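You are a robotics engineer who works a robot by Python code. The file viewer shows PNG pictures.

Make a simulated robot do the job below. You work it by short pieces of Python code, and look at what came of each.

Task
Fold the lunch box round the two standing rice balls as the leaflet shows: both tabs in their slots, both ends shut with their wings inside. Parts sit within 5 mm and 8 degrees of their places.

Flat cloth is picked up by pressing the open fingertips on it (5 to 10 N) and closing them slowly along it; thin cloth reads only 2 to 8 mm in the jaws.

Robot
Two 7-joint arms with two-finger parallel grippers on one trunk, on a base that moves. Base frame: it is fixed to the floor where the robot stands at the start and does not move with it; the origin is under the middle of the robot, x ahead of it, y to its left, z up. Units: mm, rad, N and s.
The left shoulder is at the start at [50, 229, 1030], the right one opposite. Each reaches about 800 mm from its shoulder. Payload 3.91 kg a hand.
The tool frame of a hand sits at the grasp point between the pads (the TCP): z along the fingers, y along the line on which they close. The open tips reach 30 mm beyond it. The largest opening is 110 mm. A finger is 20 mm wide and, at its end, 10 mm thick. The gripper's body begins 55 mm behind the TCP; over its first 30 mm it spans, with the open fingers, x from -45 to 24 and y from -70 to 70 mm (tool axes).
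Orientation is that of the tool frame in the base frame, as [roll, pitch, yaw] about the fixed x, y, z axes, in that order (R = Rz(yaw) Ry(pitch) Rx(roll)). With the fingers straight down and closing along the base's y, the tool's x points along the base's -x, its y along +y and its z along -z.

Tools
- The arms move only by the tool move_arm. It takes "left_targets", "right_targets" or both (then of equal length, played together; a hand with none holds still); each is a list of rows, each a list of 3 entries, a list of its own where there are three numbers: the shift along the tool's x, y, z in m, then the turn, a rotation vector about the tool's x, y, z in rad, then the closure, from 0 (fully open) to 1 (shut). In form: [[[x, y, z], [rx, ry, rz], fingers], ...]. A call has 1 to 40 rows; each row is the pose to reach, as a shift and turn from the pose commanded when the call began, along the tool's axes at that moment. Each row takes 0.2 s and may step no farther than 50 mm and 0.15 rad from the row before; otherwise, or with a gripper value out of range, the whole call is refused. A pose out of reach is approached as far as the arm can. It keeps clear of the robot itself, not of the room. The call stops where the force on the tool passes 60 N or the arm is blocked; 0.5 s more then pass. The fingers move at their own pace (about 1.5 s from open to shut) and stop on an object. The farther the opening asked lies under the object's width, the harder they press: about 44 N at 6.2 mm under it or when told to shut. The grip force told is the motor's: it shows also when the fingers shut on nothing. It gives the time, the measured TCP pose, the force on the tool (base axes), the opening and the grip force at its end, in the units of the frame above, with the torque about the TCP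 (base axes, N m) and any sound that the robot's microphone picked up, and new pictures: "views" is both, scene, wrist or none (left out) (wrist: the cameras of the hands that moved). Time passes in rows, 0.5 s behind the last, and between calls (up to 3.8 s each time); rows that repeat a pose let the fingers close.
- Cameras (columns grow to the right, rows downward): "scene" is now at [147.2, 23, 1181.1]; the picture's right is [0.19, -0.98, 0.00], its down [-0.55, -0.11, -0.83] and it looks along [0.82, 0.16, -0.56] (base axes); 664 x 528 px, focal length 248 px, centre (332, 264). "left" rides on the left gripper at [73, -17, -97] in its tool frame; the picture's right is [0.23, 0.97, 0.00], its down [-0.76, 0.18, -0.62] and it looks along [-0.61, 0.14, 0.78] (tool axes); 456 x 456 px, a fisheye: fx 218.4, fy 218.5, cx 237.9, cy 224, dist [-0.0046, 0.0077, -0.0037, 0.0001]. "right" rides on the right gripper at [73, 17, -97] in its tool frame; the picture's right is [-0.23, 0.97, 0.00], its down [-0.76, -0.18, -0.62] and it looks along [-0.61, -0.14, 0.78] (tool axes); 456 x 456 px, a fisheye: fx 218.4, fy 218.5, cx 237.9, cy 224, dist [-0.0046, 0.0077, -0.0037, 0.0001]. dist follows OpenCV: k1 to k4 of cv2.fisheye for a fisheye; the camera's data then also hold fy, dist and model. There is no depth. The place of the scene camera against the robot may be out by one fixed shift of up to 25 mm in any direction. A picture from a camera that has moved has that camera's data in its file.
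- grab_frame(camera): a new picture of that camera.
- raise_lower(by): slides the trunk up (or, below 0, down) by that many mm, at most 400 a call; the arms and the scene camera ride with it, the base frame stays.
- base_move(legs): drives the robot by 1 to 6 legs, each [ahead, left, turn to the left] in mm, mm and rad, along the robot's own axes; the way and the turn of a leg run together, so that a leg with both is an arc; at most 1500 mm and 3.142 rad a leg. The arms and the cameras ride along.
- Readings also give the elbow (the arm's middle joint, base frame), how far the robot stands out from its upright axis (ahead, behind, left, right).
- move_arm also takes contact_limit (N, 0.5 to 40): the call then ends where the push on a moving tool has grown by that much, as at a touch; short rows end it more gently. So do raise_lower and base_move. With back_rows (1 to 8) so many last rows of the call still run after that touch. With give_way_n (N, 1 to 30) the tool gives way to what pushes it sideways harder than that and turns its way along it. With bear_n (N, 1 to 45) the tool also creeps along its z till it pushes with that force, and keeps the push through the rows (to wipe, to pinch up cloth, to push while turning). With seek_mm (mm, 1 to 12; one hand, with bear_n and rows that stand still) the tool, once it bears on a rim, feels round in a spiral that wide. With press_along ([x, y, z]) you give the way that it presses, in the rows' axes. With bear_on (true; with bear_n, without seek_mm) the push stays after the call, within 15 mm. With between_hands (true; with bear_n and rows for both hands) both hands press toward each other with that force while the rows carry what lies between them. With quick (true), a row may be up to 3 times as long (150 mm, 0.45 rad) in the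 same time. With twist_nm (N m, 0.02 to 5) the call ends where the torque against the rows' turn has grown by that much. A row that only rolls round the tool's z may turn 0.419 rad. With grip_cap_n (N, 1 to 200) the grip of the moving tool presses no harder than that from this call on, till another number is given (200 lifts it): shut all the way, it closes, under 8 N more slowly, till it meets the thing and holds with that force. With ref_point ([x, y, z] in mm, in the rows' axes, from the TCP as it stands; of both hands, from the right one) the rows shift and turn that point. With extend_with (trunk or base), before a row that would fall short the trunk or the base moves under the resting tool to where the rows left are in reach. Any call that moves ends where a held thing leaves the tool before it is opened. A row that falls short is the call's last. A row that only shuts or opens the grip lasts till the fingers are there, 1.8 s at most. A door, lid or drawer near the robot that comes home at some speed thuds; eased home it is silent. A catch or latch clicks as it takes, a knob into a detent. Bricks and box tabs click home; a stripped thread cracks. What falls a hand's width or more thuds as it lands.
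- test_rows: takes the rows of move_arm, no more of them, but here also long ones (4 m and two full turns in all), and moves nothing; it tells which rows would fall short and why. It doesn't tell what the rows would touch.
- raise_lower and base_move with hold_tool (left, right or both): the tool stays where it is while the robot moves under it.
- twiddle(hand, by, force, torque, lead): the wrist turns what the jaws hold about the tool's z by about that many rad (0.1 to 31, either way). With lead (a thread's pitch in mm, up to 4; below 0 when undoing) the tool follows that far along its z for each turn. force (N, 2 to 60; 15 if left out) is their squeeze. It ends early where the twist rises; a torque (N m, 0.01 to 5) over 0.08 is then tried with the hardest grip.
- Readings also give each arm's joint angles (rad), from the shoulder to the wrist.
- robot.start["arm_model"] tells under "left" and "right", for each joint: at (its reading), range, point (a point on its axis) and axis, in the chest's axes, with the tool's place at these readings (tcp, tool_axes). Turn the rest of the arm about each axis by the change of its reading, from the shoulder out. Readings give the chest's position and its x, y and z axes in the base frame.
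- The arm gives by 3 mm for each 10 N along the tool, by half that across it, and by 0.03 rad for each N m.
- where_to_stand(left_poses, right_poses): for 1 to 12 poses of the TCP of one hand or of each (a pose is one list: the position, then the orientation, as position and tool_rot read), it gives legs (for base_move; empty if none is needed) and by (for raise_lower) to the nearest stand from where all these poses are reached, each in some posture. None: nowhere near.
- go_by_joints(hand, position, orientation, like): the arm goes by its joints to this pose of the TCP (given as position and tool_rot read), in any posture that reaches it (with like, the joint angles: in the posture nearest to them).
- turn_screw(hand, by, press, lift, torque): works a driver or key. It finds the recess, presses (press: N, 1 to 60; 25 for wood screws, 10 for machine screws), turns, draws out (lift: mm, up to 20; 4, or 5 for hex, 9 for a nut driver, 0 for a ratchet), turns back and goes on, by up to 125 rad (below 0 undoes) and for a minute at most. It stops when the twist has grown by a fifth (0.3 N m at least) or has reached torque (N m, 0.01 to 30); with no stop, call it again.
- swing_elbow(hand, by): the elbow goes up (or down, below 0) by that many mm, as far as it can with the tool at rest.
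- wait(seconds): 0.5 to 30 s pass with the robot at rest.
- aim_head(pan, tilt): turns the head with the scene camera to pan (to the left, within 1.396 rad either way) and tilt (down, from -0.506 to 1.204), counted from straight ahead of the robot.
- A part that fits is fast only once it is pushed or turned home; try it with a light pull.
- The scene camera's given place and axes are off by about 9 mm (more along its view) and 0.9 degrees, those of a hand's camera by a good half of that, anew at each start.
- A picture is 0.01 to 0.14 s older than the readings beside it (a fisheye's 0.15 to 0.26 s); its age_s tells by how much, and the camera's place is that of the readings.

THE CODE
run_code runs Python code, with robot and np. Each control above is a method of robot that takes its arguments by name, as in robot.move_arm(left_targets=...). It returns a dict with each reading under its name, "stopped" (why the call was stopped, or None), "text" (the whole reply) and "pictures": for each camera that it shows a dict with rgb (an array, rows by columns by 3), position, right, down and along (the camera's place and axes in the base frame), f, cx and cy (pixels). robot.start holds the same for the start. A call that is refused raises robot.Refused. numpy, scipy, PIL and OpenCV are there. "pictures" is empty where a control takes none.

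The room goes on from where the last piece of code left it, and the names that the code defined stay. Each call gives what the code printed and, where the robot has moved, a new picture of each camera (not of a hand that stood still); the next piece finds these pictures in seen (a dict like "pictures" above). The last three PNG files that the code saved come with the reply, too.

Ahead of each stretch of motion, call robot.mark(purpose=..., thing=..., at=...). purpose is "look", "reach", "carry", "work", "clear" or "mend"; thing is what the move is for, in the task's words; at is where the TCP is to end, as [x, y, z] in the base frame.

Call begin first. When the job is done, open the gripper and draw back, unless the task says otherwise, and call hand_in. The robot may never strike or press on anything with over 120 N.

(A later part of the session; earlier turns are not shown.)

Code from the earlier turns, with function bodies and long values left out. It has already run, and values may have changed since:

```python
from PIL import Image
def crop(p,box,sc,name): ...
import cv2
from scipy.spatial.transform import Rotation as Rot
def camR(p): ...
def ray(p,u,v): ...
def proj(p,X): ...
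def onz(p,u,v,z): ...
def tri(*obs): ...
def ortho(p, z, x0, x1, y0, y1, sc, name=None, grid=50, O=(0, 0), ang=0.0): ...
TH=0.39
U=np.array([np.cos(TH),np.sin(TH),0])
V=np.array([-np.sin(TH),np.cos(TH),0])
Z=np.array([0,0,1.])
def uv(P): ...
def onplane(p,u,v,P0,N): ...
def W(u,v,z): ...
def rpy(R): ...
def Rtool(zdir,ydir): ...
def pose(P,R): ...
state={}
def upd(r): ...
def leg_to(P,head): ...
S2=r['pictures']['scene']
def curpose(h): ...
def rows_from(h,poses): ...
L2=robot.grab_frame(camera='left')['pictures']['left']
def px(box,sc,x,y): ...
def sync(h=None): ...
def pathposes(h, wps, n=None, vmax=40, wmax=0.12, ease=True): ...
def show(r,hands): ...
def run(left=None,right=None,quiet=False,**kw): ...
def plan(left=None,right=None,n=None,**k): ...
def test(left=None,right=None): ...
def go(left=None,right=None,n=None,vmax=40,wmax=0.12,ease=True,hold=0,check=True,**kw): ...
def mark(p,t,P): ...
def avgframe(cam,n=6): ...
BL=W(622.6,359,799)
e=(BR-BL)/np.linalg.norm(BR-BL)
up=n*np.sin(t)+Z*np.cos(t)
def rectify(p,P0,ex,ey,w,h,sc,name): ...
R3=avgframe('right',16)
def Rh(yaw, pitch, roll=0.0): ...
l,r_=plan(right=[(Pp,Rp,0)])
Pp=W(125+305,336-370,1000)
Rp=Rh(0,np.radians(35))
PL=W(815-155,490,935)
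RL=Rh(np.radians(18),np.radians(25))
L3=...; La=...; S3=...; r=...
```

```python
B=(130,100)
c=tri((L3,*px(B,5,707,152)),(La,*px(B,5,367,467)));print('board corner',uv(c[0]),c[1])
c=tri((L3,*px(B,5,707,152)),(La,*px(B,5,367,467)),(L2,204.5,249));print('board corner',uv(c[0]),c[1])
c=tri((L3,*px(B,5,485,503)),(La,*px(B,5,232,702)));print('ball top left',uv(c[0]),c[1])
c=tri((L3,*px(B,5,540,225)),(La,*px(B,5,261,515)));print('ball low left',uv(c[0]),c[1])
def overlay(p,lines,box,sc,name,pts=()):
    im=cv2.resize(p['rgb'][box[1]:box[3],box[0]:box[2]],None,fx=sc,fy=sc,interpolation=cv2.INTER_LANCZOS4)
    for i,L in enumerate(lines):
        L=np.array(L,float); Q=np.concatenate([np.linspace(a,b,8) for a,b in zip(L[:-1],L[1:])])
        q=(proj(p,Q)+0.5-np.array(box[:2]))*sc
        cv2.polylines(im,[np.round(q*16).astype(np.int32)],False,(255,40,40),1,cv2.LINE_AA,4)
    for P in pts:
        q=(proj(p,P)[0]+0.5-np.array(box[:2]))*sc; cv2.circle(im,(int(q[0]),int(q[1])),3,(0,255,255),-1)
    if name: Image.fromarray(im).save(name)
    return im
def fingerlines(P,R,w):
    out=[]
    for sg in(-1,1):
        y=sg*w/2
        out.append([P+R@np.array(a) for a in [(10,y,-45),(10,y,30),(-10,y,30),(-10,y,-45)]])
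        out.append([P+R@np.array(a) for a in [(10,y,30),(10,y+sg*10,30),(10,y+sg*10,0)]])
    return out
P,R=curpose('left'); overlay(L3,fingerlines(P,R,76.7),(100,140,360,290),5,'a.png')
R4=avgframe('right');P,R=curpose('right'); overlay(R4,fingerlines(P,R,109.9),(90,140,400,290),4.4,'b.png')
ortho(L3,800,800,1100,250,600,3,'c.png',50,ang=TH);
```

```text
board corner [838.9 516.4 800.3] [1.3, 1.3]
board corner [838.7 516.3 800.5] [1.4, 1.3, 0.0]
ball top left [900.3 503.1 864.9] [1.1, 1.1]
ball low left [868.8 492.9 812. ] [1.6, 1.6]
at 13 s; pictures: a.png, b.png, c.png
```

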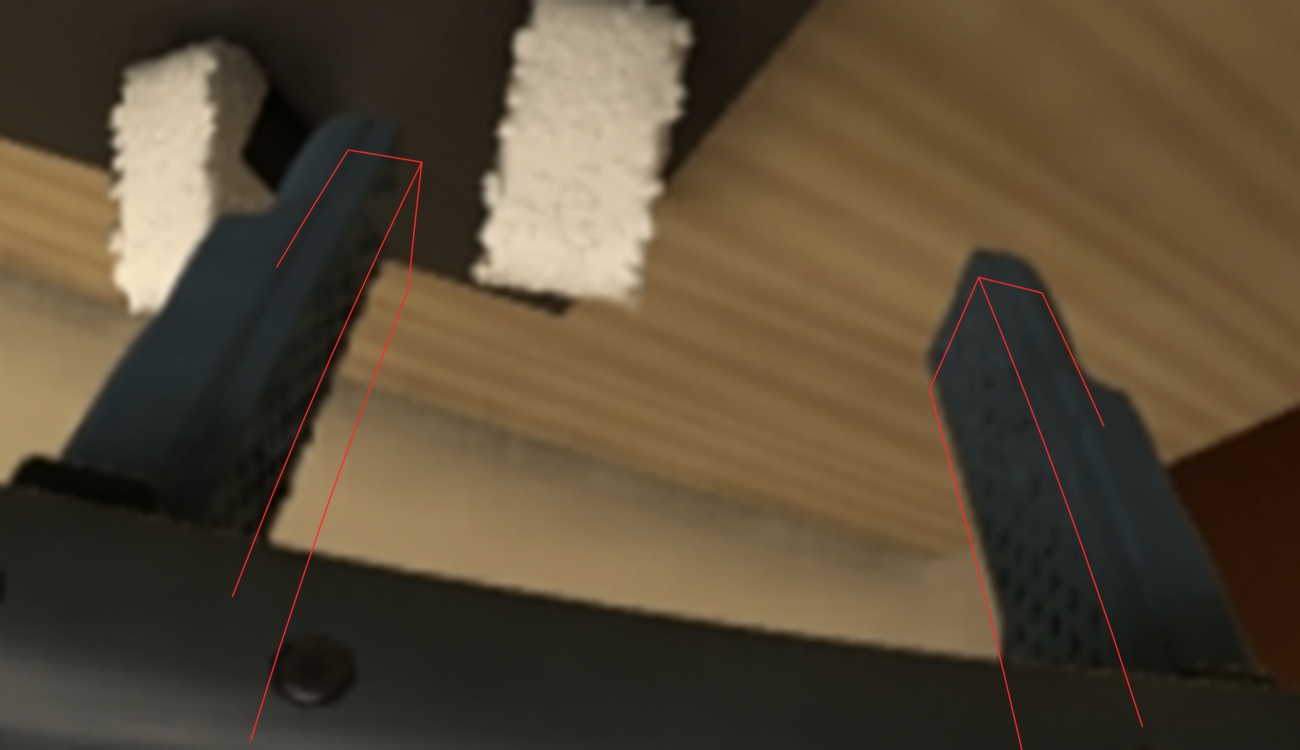

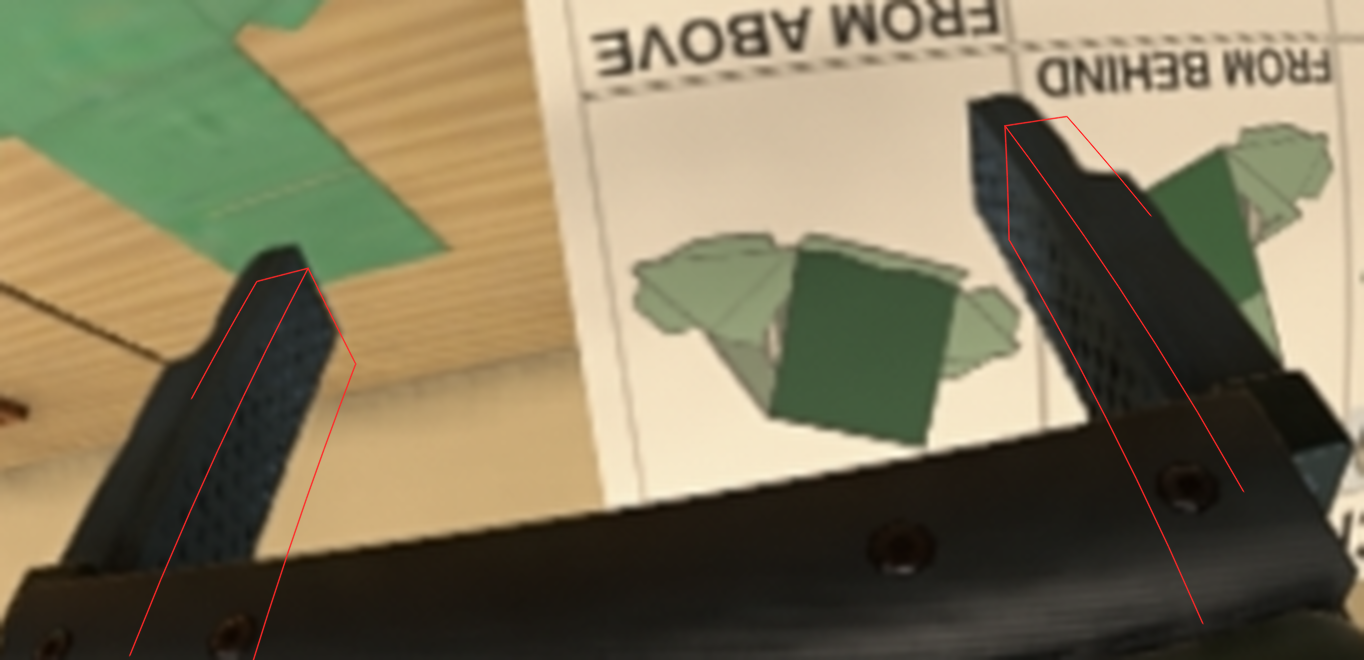

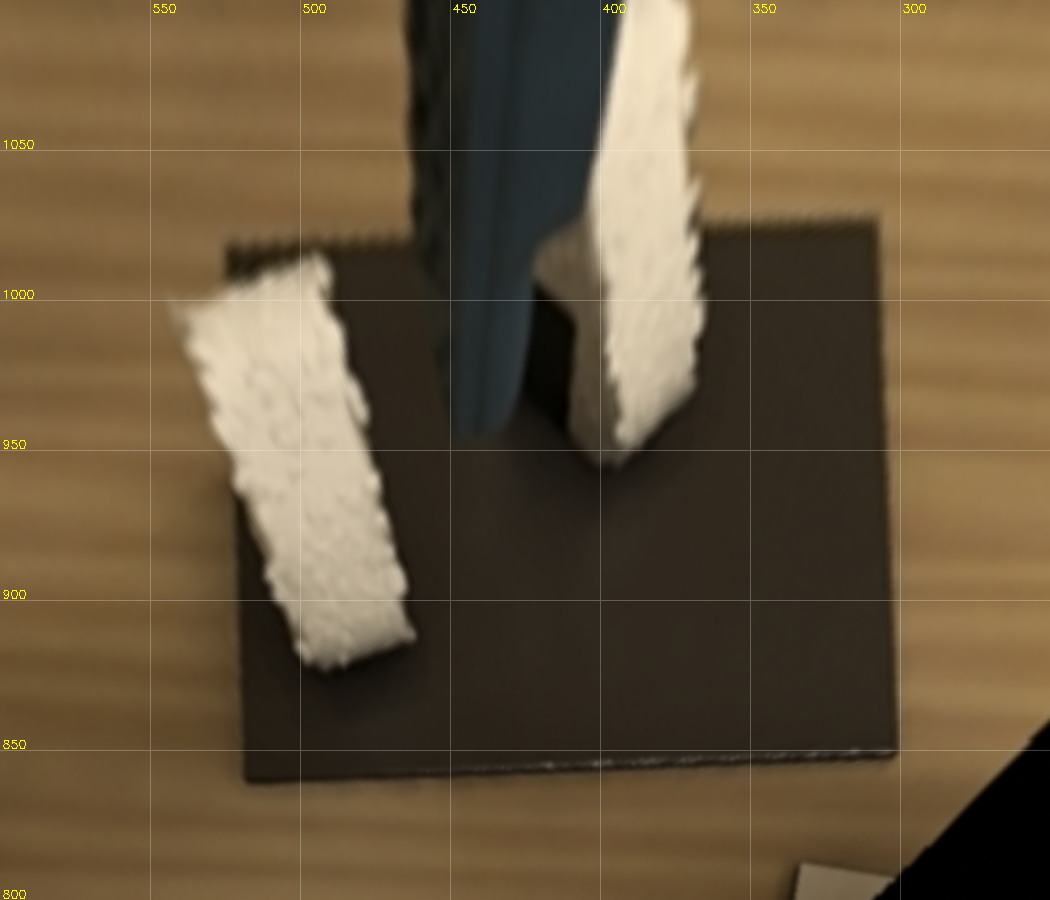

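```python
from scipy.optimize import least_squares
def camtool(p,P,R): return R.T@(np.array(p['position'])-P), camR(p)@R
NOM={'left':camtool(L3,*curpose('left')),'right':camtool(R4,*curpose('right'))}
print(NOM['left'][0],NOM['right'][0])
def fakecam(h,x):
    t,M=NOM[h]; M2=Rot.from_rotvec(x[3:]).as_matrix()@M
    return dict(position=t+x[:3],right=M2[0],down=M2[1],along=M2[2],f=218.4,fy=218.5,cx=237.9,cy=224.0,dist=L3['dist'],model='fisheye')
obsP={'left':[((10,-38.35,30),px((100,140),5,398,122)),((-10,-38.35,30),px((100,140),5,386,256)),((10,38.35,30),px((100,140),5,977,250)),((-10,38.35,30),px((100,140),5,927,357)),
  ((10,-54.95,30),px((60,150),6,573,68)),((-10,-54.95,30),px((60,150),6,568,212))],
 'right':[((10,-54.95,30),px((90,140),4.4,297,245)),((-10,-54.95,30),px((90,140),4.4,338,335)),((10,54.95,30),px((90,140),4.4,968,100)),((-10,54.95,30),px((90,140),4.4,975,208))]}
obsL={'left':[((-10,-38.35),px((100,140),5,270,540)),((-10,38.35),px((100,140),5,1003,655)),((-10,-54.95),px((60,150),6,380,552))],
 'right':[((-10,-54.95),px((90,140),4.4,255,558)),((-10,54.95),px((90,140),4.4,1090,420))]}
CAL={}
def calres(x,h):
    c=fakecam(h,x); r=[]
    for X,q in obsP[h]: r+=list((proj(c,X)[0]-q)/0.6)
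    for (a,b),q in obsL[h]:
        o,d=ray(c,*q); nn=np.cross(d,[0,0,1.]); nn/=np.linalg.norm(nn); r.append((np.array([a,b,0])-o)@nn/0.4)
    return np.r_[r,x[:3]/3.5,x[3:]/0.006]
for h in('left','right'):
    f=least_squares(calres,np.zeros(6),args=(h,)); CAL[h]=f.x; print(h,f.x[:3],np.degrees(f.x[3:]),f.fun)
def fix(p,h):
    # corrected copy of a hand camera picture
    t,M=NOM[h]; Rt=camR(p).T@M; x=CAL[h]; M2=Rot.from_rotvec(x[3:]).as_matrix()@camR(p)
    q=dict(p); q['position']=np.array(p['position'])+Rt@x[:3]; q['right'],q['down'],q['along']=M2; return q
L3f,Laf=fix(L3,'left'),fix(La,'left')
for nm,a,b in [('board',(707,152),(367,467)),('top left',(485,503),(232,702)),('low left',(540,225),(261,515))]:
    c=tri((L3f,*px(B,5,*a)),(Laf,*px(B,5,*b)));print(nm,uv(c[0]),c[1])
```

```text
[ 75.  -17.7 -97. ] [ 73.8  16.6 -95.4]
left [-5.1  2.8  2. ] [ 0.3 -0.1  0.2] [ 1.1  0.1  0.5 -0.3 -0.3 -2.  -0.6  1.4  0.1 -1.5 -0.3  2.8 -0.1 -0.1 -0.3 -1.5  0.8  0.6  0.9 -0.2  0.7]
right [-2.1  3.1 -6.1] [ 0.  -0.2 -0.2] [-1.1 -1.   1.   0.6  0.2 -0.8  0.3  0.9  0.2 -0.6 -0.6  0.9 -1.8  0.  -0.5 -0.6]
board [843.7 521.1 802.3] [0.9, 0.9]
top left [904.2 507.9 867.3] [0.6, 0.6]
low left [873.3 497.6 814.4] [1.2, 1.2]
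at 13 s; pictures: none, as the robot has not moved
```

```python
def ballprof(wid,hgt,rr,n=7):
    cs=[(wid/2-rr,rr),(0,hgt-rr),(-wid/2+rr,rr)]
    a=np.arctan2(wid/2-rr,hgt-2*rr)  # slope normal elevation
    out=[]
    for c,(a0,a1) in zip(cs,[(-np.pi/2,a),(a,np.pi-a),(np.pi-a,1.5*np.pi)]):
        for t in np.linspace(a0,a1,n): out.append((c[0]+rr*np.cos(t),c[1]+rr*np.sin(t)))
    return np.array(out)
def ballpts(u,v,z,yaw,wid=76,hgt=68,rr=14,th=36):
    pr=ballprof(wid,hgt,rr); f=U*np.cos(yaw)+V*np.sin(yaw); l=np.cross(Z,f); C=W(u,v,z)
    return [C+pr[:,:1]*f+pr[:,1:]*Z+sg*th/2*l for sg in(-1,1)]
def balllines(*a,**k):
    A,B_=ballpts(*a,**k); return [np.r_[A,A[:1]],np.r_[B_,B_[:1]]]
def hulldist(p,pts,q):
    h=cv2.convexHull(proj(p,np.concatenate(pts)).astype(np.float32)*10)
    return np.array([cv2.pointPolygonTest(h,(float(a*10),float(b*10)),True)/10 for a,b in q])
o1=[(L3f,[px(B,5,*a) for a in [(385,187),(440,190),(500,203),(530,250),(522,330),(500,420),(487,490),(450,497),(380,487),(335,470),(340,400),(358,310),(372,240)]]),
    (Laf,[px(B,5,*a) for a in [(225,500),(255,510),(256,580),(240,650),(230,697),(190,697),(150,688)]])]
B2=(100,140)
o2=[(L3f,[px(B2,5,*a) for a in [(127,72),(170,52),(218,39),(250,55),(113,130),(113,200),(118,260),(135,308),(158,308),(272,90)]])]
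B3=(245,225)
S2c=dict(S2); 
def res(x):
    k=dict(wid=x[6],hgt=x[7],rr=x[8],th=x[9]); r=[]
    for p,q in o1: r+=list(hulldist(p,ballpts(x[0],x[1],802,x[2],**k),q))
    for p,q in o2: r+=list(hulldist(p,ballpts(x[3],x[4],802,x[5],**k),q))
    return np.r_[r,(x[6]-x[7]*1.1)/2,(x[8]-14)/3]
f=least_squares(res,[902,488,0.3,965,420,0.6,76,68,14,36],diff_step=None,x_scale=[1,1,.03,1,1,.03,1,1,1,1],jac=lambda x:np.array([(res(x+d)-res(x-d))/(2*d.sum()) for d in np.diag([.3,.3,.01,.3,.3,.01,.3,.3,.3,.3])]).T)
x=f.x; print(x,np.degrees(x[[2,5]]),f.fun)
kb=dict(wid=x[6],hgt=x[7],rr=x[8],th=x[9]); b1=x[:3].copy(); b2=x[3:6].copy()
Ls=balllines(b1[0],b1[1],802,b1[2],**kb)+balllines(b2[0],b2[1],802,b2[2],**kb)
overlay(L3f,Ls,(110,120,260,220),8,'a.png'); overlay(S3,Ls,(225,250,315,330),12,'b.png');overlay(S2,Ls,(245,225,325,295),12,'c.png');
```

```text
[913.3 491.3   0.2 978.6 411.7   0.8  68.   61.8  11.   34.3] [13.3 48.4] [-1.  -0.5 -0.9  1.2 -1.  -0.8 -1.7  0.5 -0.6  0.8  0.9 -0.  -0.7  1.3  1.9  1.6  1.2  0.5 -1.3 -1.2 -0.  -0.6  0.3 -0.   0.2  0.1  1.   0.3  0.7
  1.3  0.  -1. ]
at 13 s; pictures: a.png, b.png, c.png
```

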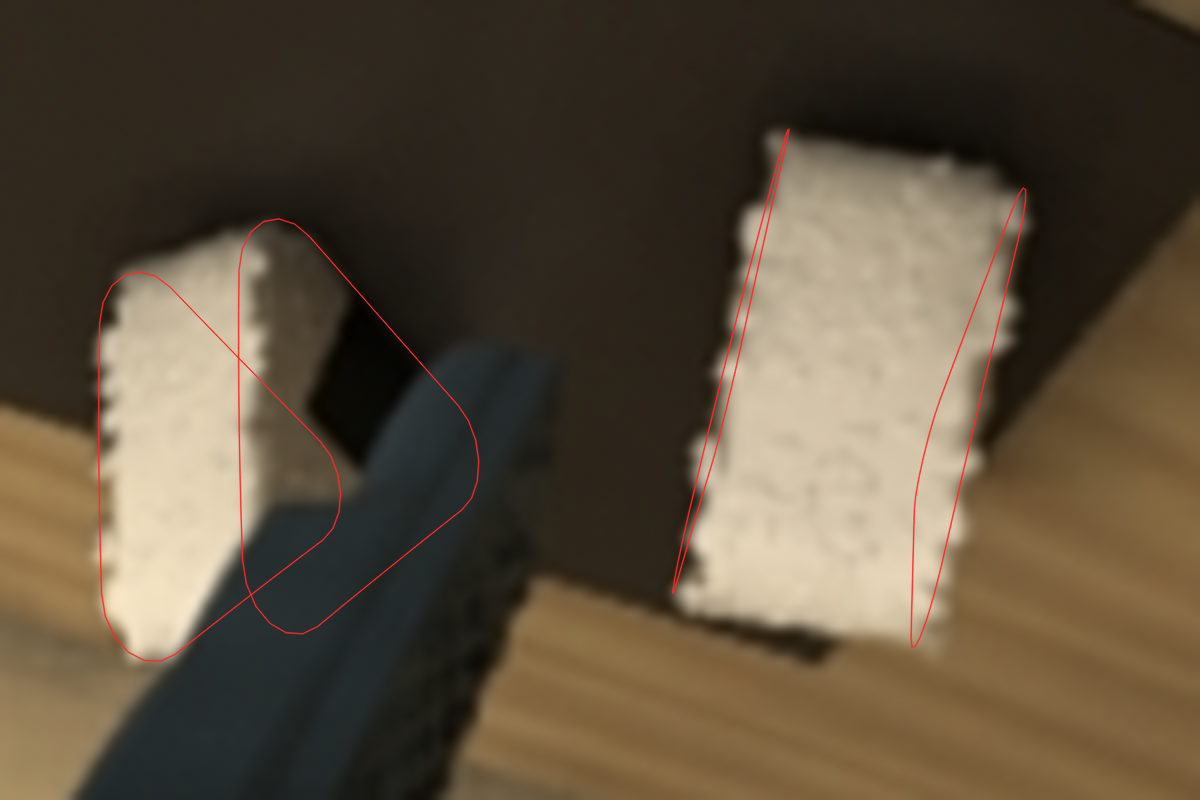

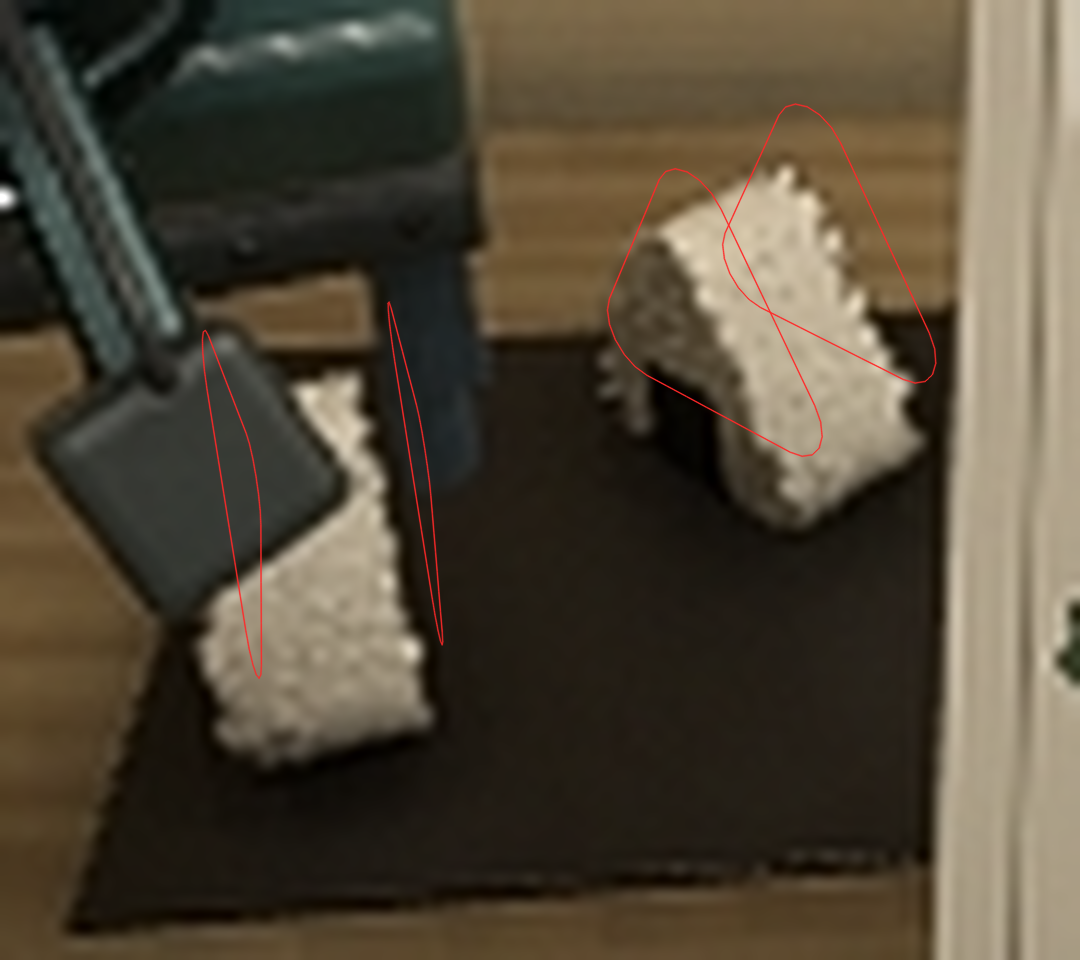

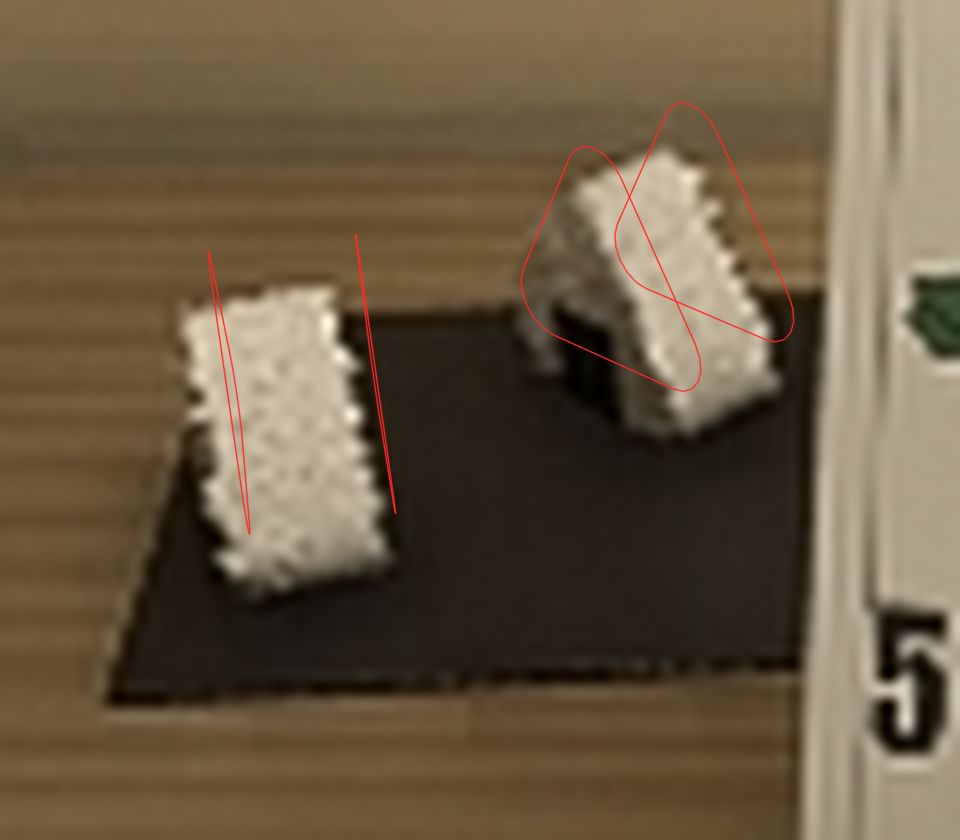

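```python
y1=np.radians(16); Rg=Rh(y1,np.radians(25)); f1=U*np.cos(y1)+V*np.sin(y1)
tip=W(911,491,802+24)+f1*6
Pg=tip-Rg[:,2]*30
mark('reach','rice ball',Pg)
r=go(left=[(Pg-Rg[:,2]*50,Rg,0.4),(Pg,Rg,0.45)],vmax=25)
L4=fix(avgframe('left'),'left')
overlay(L4,balllines(911,491,802,y1,**kb)+balllines(b2[0],b2[1],802,b2[2],**kb),(60,110,340,290),5,'a.png');
```

```text
left uvz [903.9 488.  853.5] cmd [904.6 489.2 853.2] rot err 0.2 F [0.2 0.3 0.6] w 60.2 grip 0.0 q [1.553, 0.469, -1.567, 1.339, 1.152, -1.393, 1.194] elbow [ 618.9  684.5 1029.1]
stopped: None ["left joints allow a turn about the tool's z of: [4.189, -1.92]"] chest z 1031.6
at 14 s; pictures: scene, left, a.png
```

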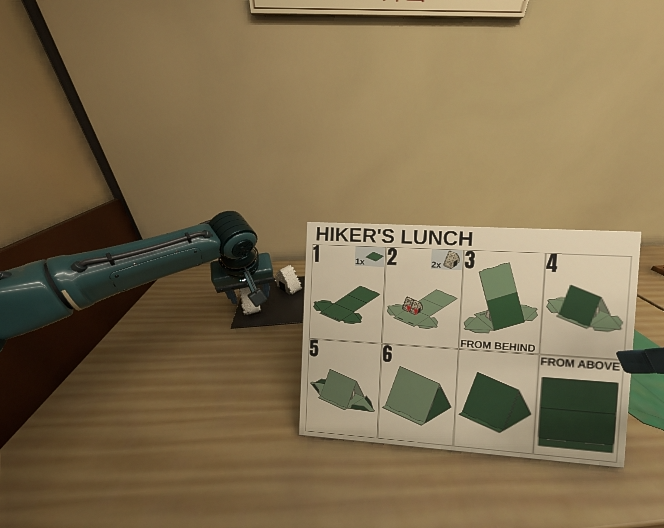

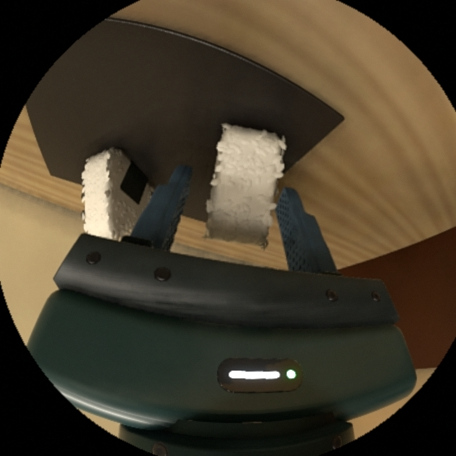

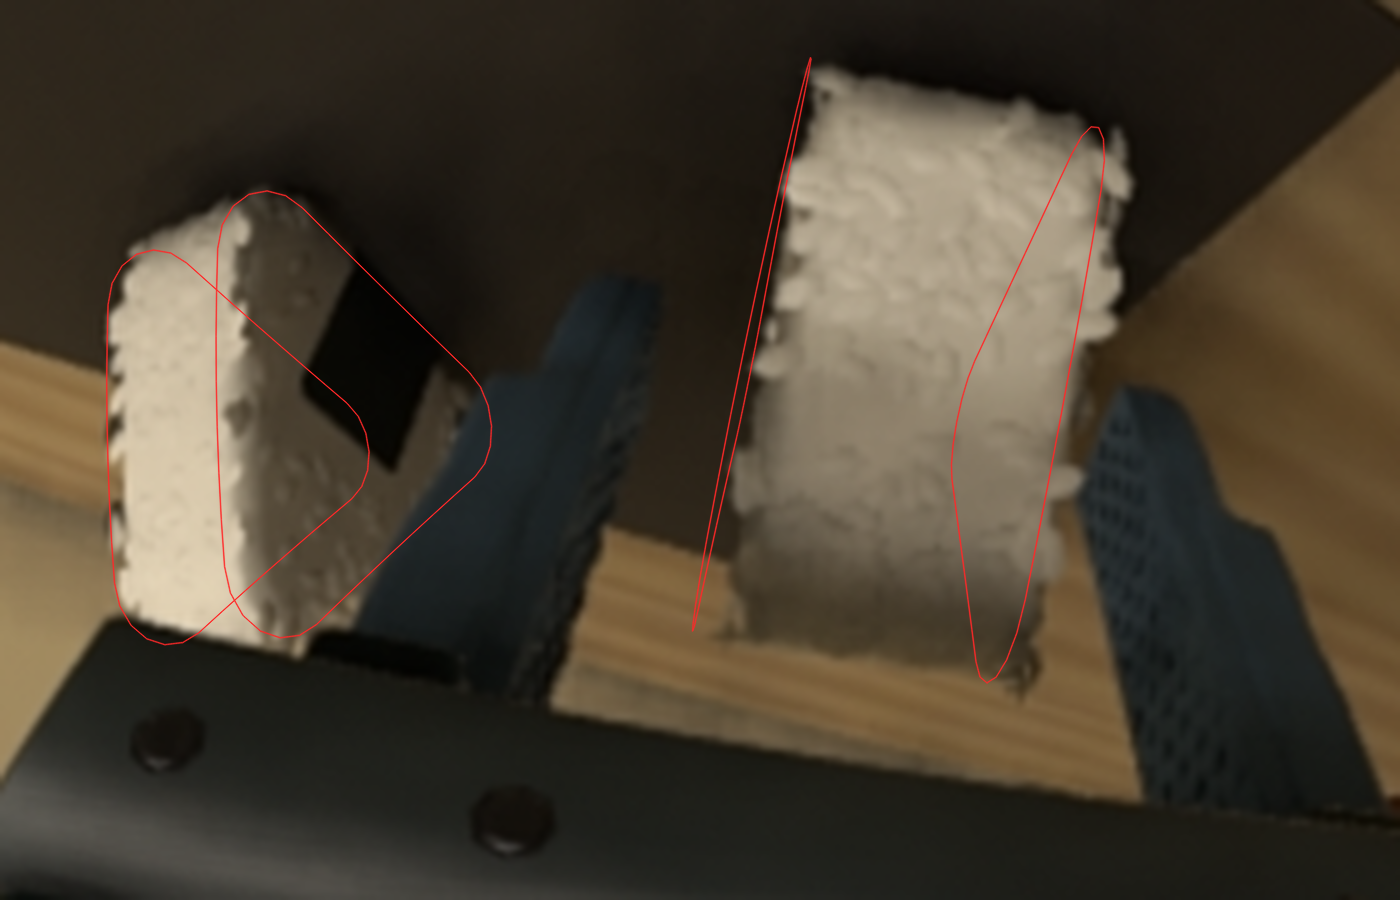

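```python
B4=(60,110)
o1=[(L3f,[px(B,5,*a) for a in [(390,190),(440,192),(500,205),(528,255),(520,330),(497,420),(485,488),(450,496),(380,486),(340,468),(346,400),(362,310),(376,240)]]),
    (Laf,[px(B,5,*a) for a in [(225,501),(253,511),(254,580),(238,650),(228,696),(190,696),(150,687)]]),
    (fix(avgframe('left'),'left'),[px(B4,5,*a) for a in [(830,72),(900,84),(1000,105),(1080,120),(1110,220),(1085,370),(1062,440),(1040,600),(1000,667),(880,655),(760,638),(742,560),(758,420),(780,290),(802,150)]])]
L4=o1[2][0]
o2=[(L3f,[px(B2,5,*a) for a in [(129,73),(170,53),(218,39),(250,55),(116,130),(116,200),(121,260),(135,306),(158,308),(272,90)]]),
    (L4,[px(B4,5,*a) for a in [(135,250),(180,225),(235,200),(280,195),(352,262),(440,352),(117,340),(120,450),(122,590),(330,625)]])]
def res(x):
    k=dict(wid=x[6],hgt=x[7],rr=x[8],th=x[9]); r=[]
    for p,q in o1: r+=list(hulldist(p,ballpts(x[0],x[1],x[10],x[2],**k),q))
    for p,q in o2: r+=list(hulldist(p,ballpts(x[3],x[4],x[10],x[5],**k),q))
    return np.r_[r,(x[6]-x[7]*1.1)/2,(x[8]-12)/3,(x[10]-802)/1]
st=np.array([.3,.3,.01,.3,.3,.01,.3,.3,.3,.3,.3])
f=least_squares(res,[911,493,0.32,978,412,0.8,68,62,11,33,802],x_scale=st,jac=lambda x:np.array([(res(x+d)-res(x-d))/(2*d.sum()) for d in np.diag(st)]).T)
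x=f.x; print(x,np.degrees(x[[2,5]]),f.fun)
kb=dict(wid=x[6],hgt=x[7],rr=x[8],th=x[9]); b1=x[:3].copy(); b2=x[3:6].copy(); zb=x[10]
overlay(L4,balllines(b1[0],b1[1],zb,b1[2],**kb)+balllines(b2[0],b2[1],zb,b2[2],**kb),(60,110,340,290),5,'a.png');
```

```text
[909.5 492.2   0.3 975.9 413.    0.8  68.4  60.2  11.5  32.1 803.9] [16.2 46.6] [-0.8  0.8  0.9  1.1 -0.5  0.3 -0.5 -0.9 -1.6  0.3  0.  -0.8 -1.1  1.5  2.4  3.   2.5 -0.1 -1.6 -1.4  0.1  0.5 -0.1 -1.  -1.  -1.7  0.2 -1.4  1.5
  1.5  0.7  2.7  0.3 -0.6 -1.9  0.  -0.7 -0.2  0.3 -0.2 -0.5  0.4 -0.5  0.3  1.4 -0.5 -1.  -0.8 -0.1  0.7  0.6  1.4  1.2  0.2 -1.1  1.1 -0.2  1.9]
at 14 s; pictures: a.png
```

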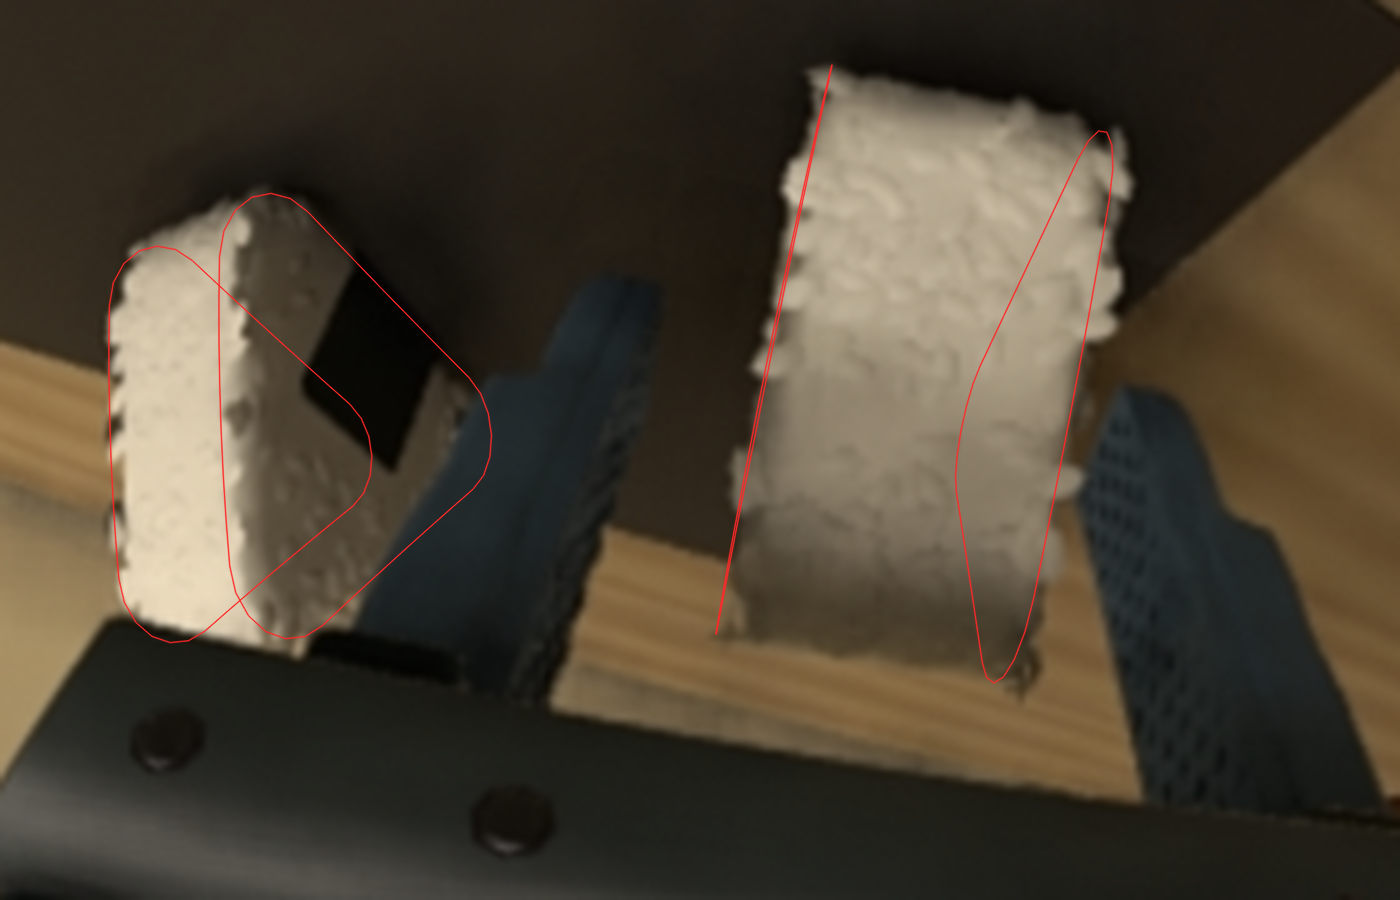

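```python
l1=np.cross(Z,f1)
Pg2=Pg+l1*2.2
mark('reach','rice ball',Pg2)
r=run(left=[(Pg2,Rg,0.6),(Pg2,Rg,1.0)],grip_cap_n=10)
L5=fix(avgframe('left'),'left'); G1=curpose('left')
overlay(L5,balllines(b1[0],b1[1],zb,b1[2],**kb),(140,110,340,290),5,'a.png');
Pc=W(580,334+190,1030); Rc=Rh(0,np.radians(25))
l,_=plan(left=[(Pg2+Z*50-f1*10,Rg,1),(Pc,Rc,1)]); print(len(l),test(l))
```

```text
left uvz [904.1 490.9 854.6] cmd [904.  491.3 853.2] rot err 0.2 F [-0.  -0.1 -0.3] w 33.7 grip 12.3 q [1.555, 0.476, -1.566, 1.347, 1.152, -1.395, 1.194] elbow [ 617.   687.4 1030.2]
stopped: None ["left joints allow a turn about the tool's z of: [4.189, -1.92]"] chest z 1031.6
12 every row is in reach
at 17 s; pictures: scene, left, a.png
```

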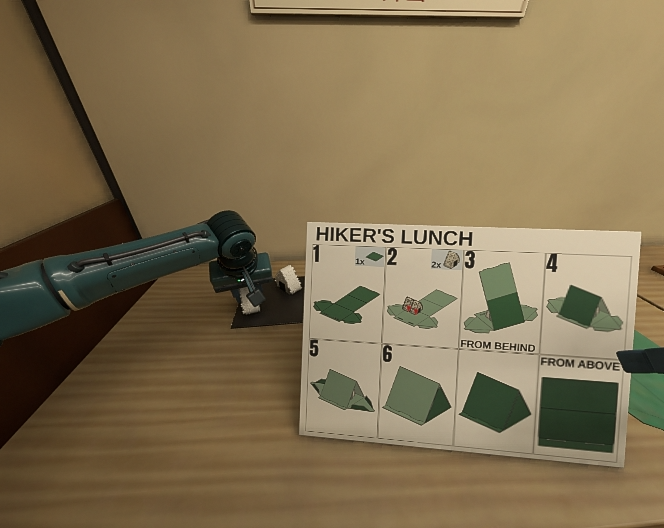

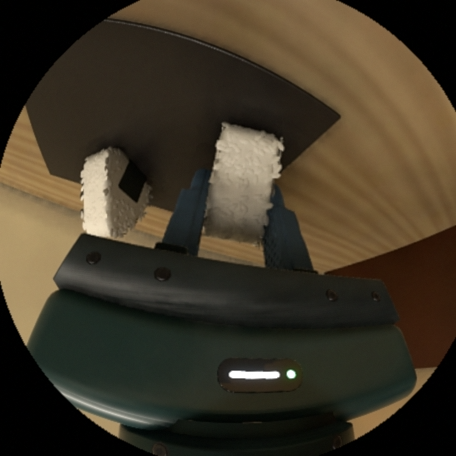

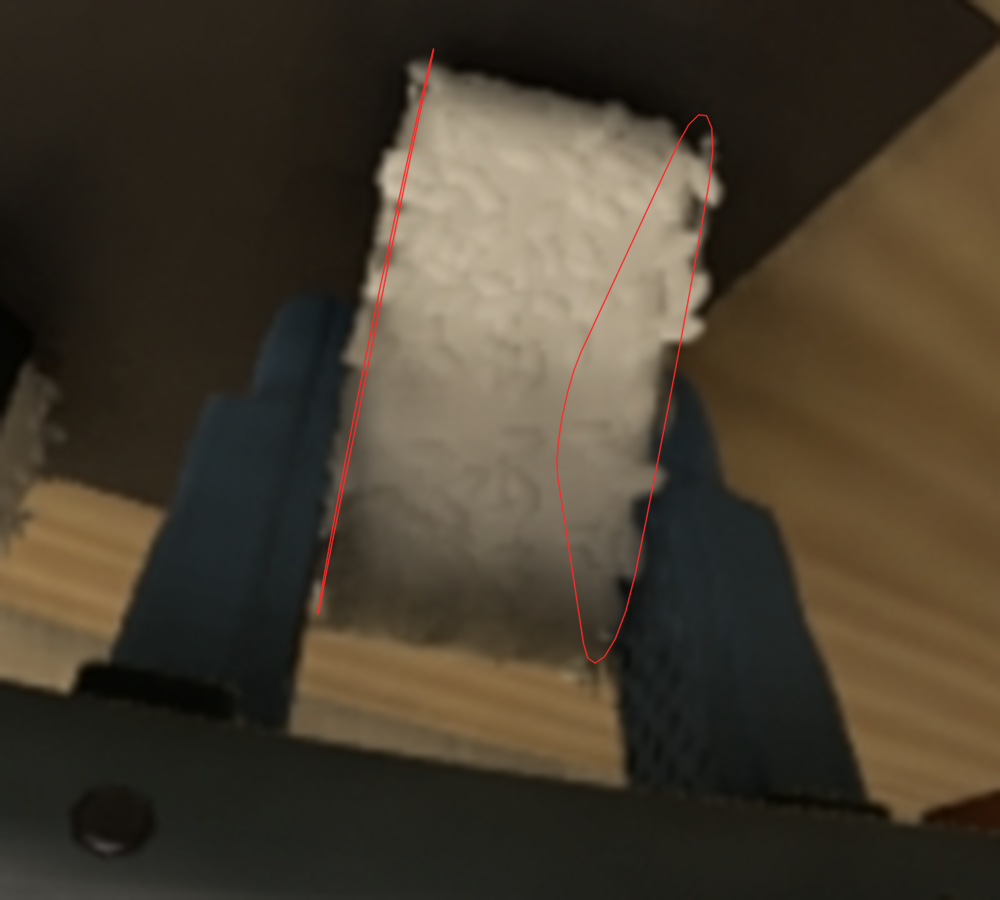

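```python
mark('carry','rice ball',Pc)
r=go(left=[(Pg2+Z*50-f1*10,Rg,1),(Pc,Rc,1)])
R4=fix(avgframe('right'),'right')
ortho(R4,801,500,960,-480,-40,2.4,'a.png',50,ang=TH);
```

```text
left uvz [ 579.7  524.7 1029.4] cmd [ 580.  524. 1030.] rot err 0.1 F [ 0.4  0.6 -1. ] w 33.7 grip 12.4 q [1.983, 0.988, -1.152, 2.457, 1.878, -1.831, 1.515] elbow [ 501.4  813.4 1110.9]
stopped: None ["left joints allow a turn about the tool's z of: [4.538, -1.571]"] chest z 1029.4
at 20 s; pictures: scene, left, a.png
```

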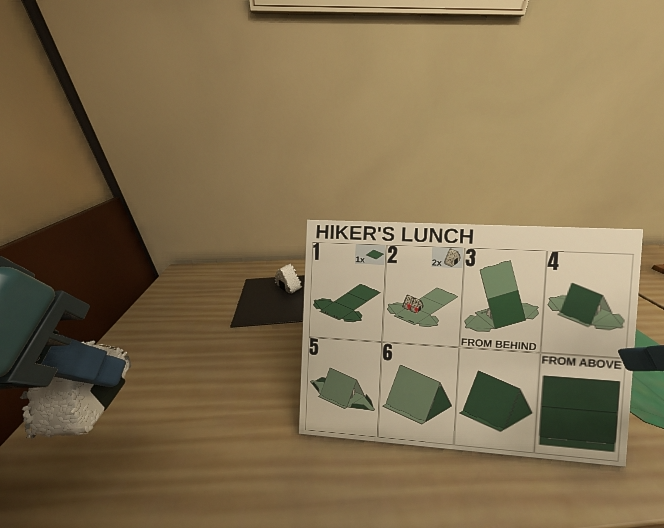

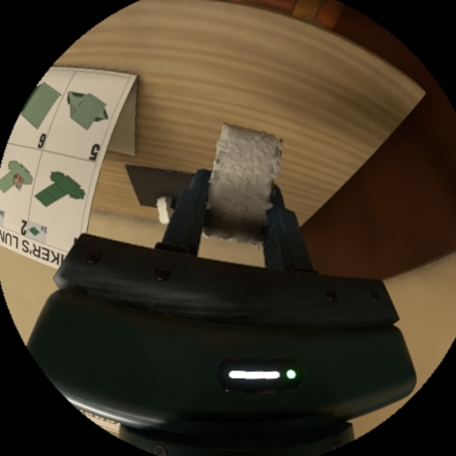

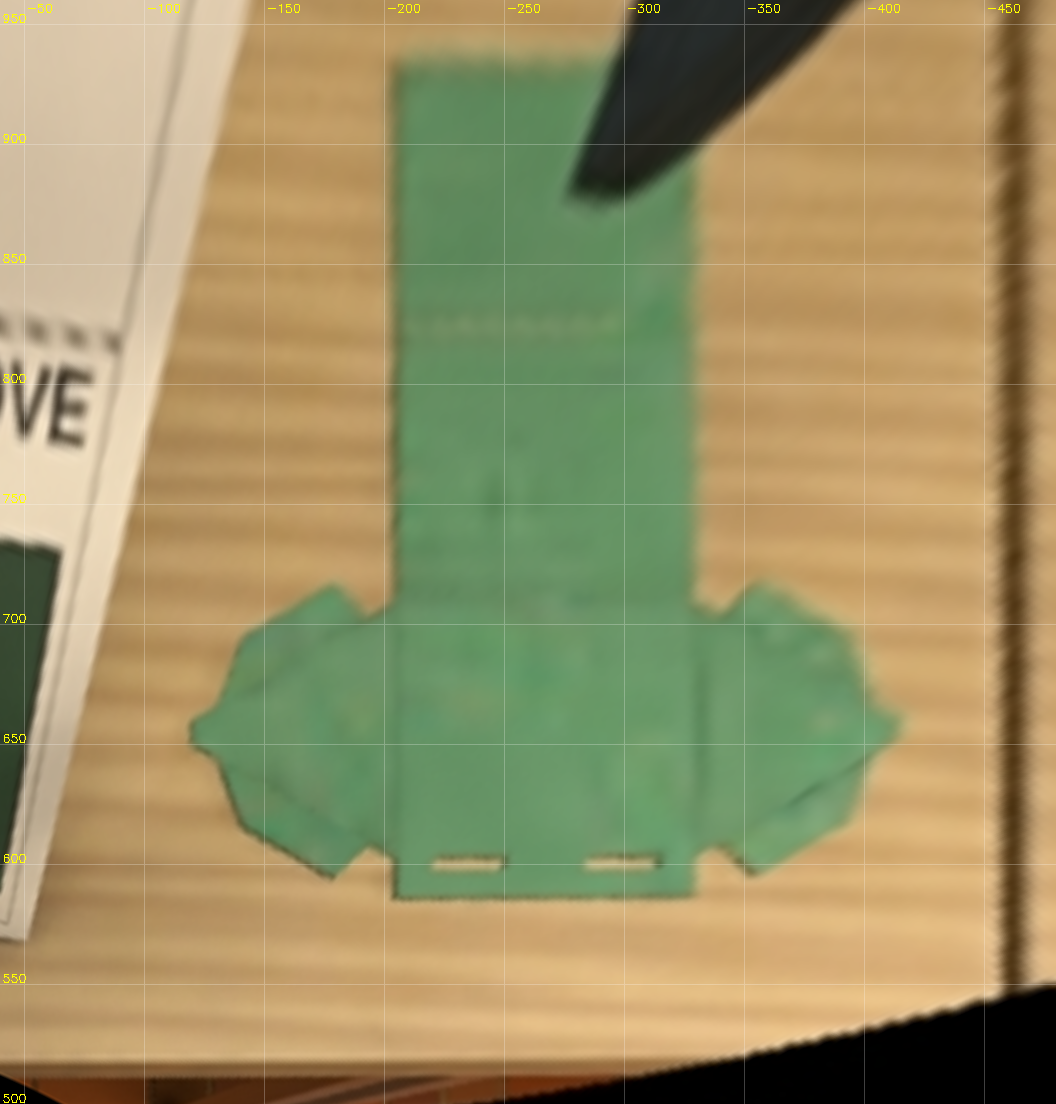

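```python
S4=avgframe('scene'); P4=curpose('left')
print(state['stands out'])
# ball in hand
Cb=W(b1[0],b1[1],zb); Cb=Cb+l1*((G1[0]-Cb)@l1)
inh=G1[1].T@(Cb-G1[0]); print('ball base centre in tool',inh)
Cn=P4[0]+P4[1]@inh; q=uv(Cn)
overlay(S4,balllines(q[0],q[1],q[2],0,**kb)+fingerlines(*P4,33.7),(0,280,170,460),6,'a.png')
crop(S4,(0,280,170,460),6,'b.png')
mark('carry','rice ball',W(540,-76,1030))
r=upd(robot.base_move(legs=[leg_to(W(240,-266,0),TH)])); sync(); show(r,['left','right'])
print(uv(np.r_[state['robot x, y, heading'][:2],0]),state['robot x, y, heading'])
r=upd(robot.aim_head(pan=0,tilt=0.9))
S5=avgframe('scene')
ortho(S5,795,500,960,-480,-40,2.4,'c.png',50,ang=TH);
```

```text
[324.0, 295.0, 543.0, 596.0]
ball base centre in tool [16.5  0.  48.3]
left uvz [ 532.8  -74.1 1028.9] cmd [ 532.8  -74.1 1028.9] rot err 0.0 F [ 0.4  0.3 -0.4] w 33.7 grip 12.2 q [1.983, 0.988, -1.152, 2.457, 1.878, -1.831, 1.513] elbow [ 456.6  213.4 1109.9]
right uvz [ 532.9 -634.4 1000.1] cmd [ 532.9 -634.4 1000.1] rot err 0.0 F [0.4 0.  0. ] w 109.9 grip 0.1 q [1.873, 1.873, -1.197, 2.485, -1.463, 1.55, -2.496] elbow [ 213.  -794.1 1014. ]
stopped: None [] chest z 1029.6
[ 234.  -262.6    0. ] [316.3, -153.9, 0.39]
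at 26 s; pictures: scene, right, left, a.png, b.png, c.png
```

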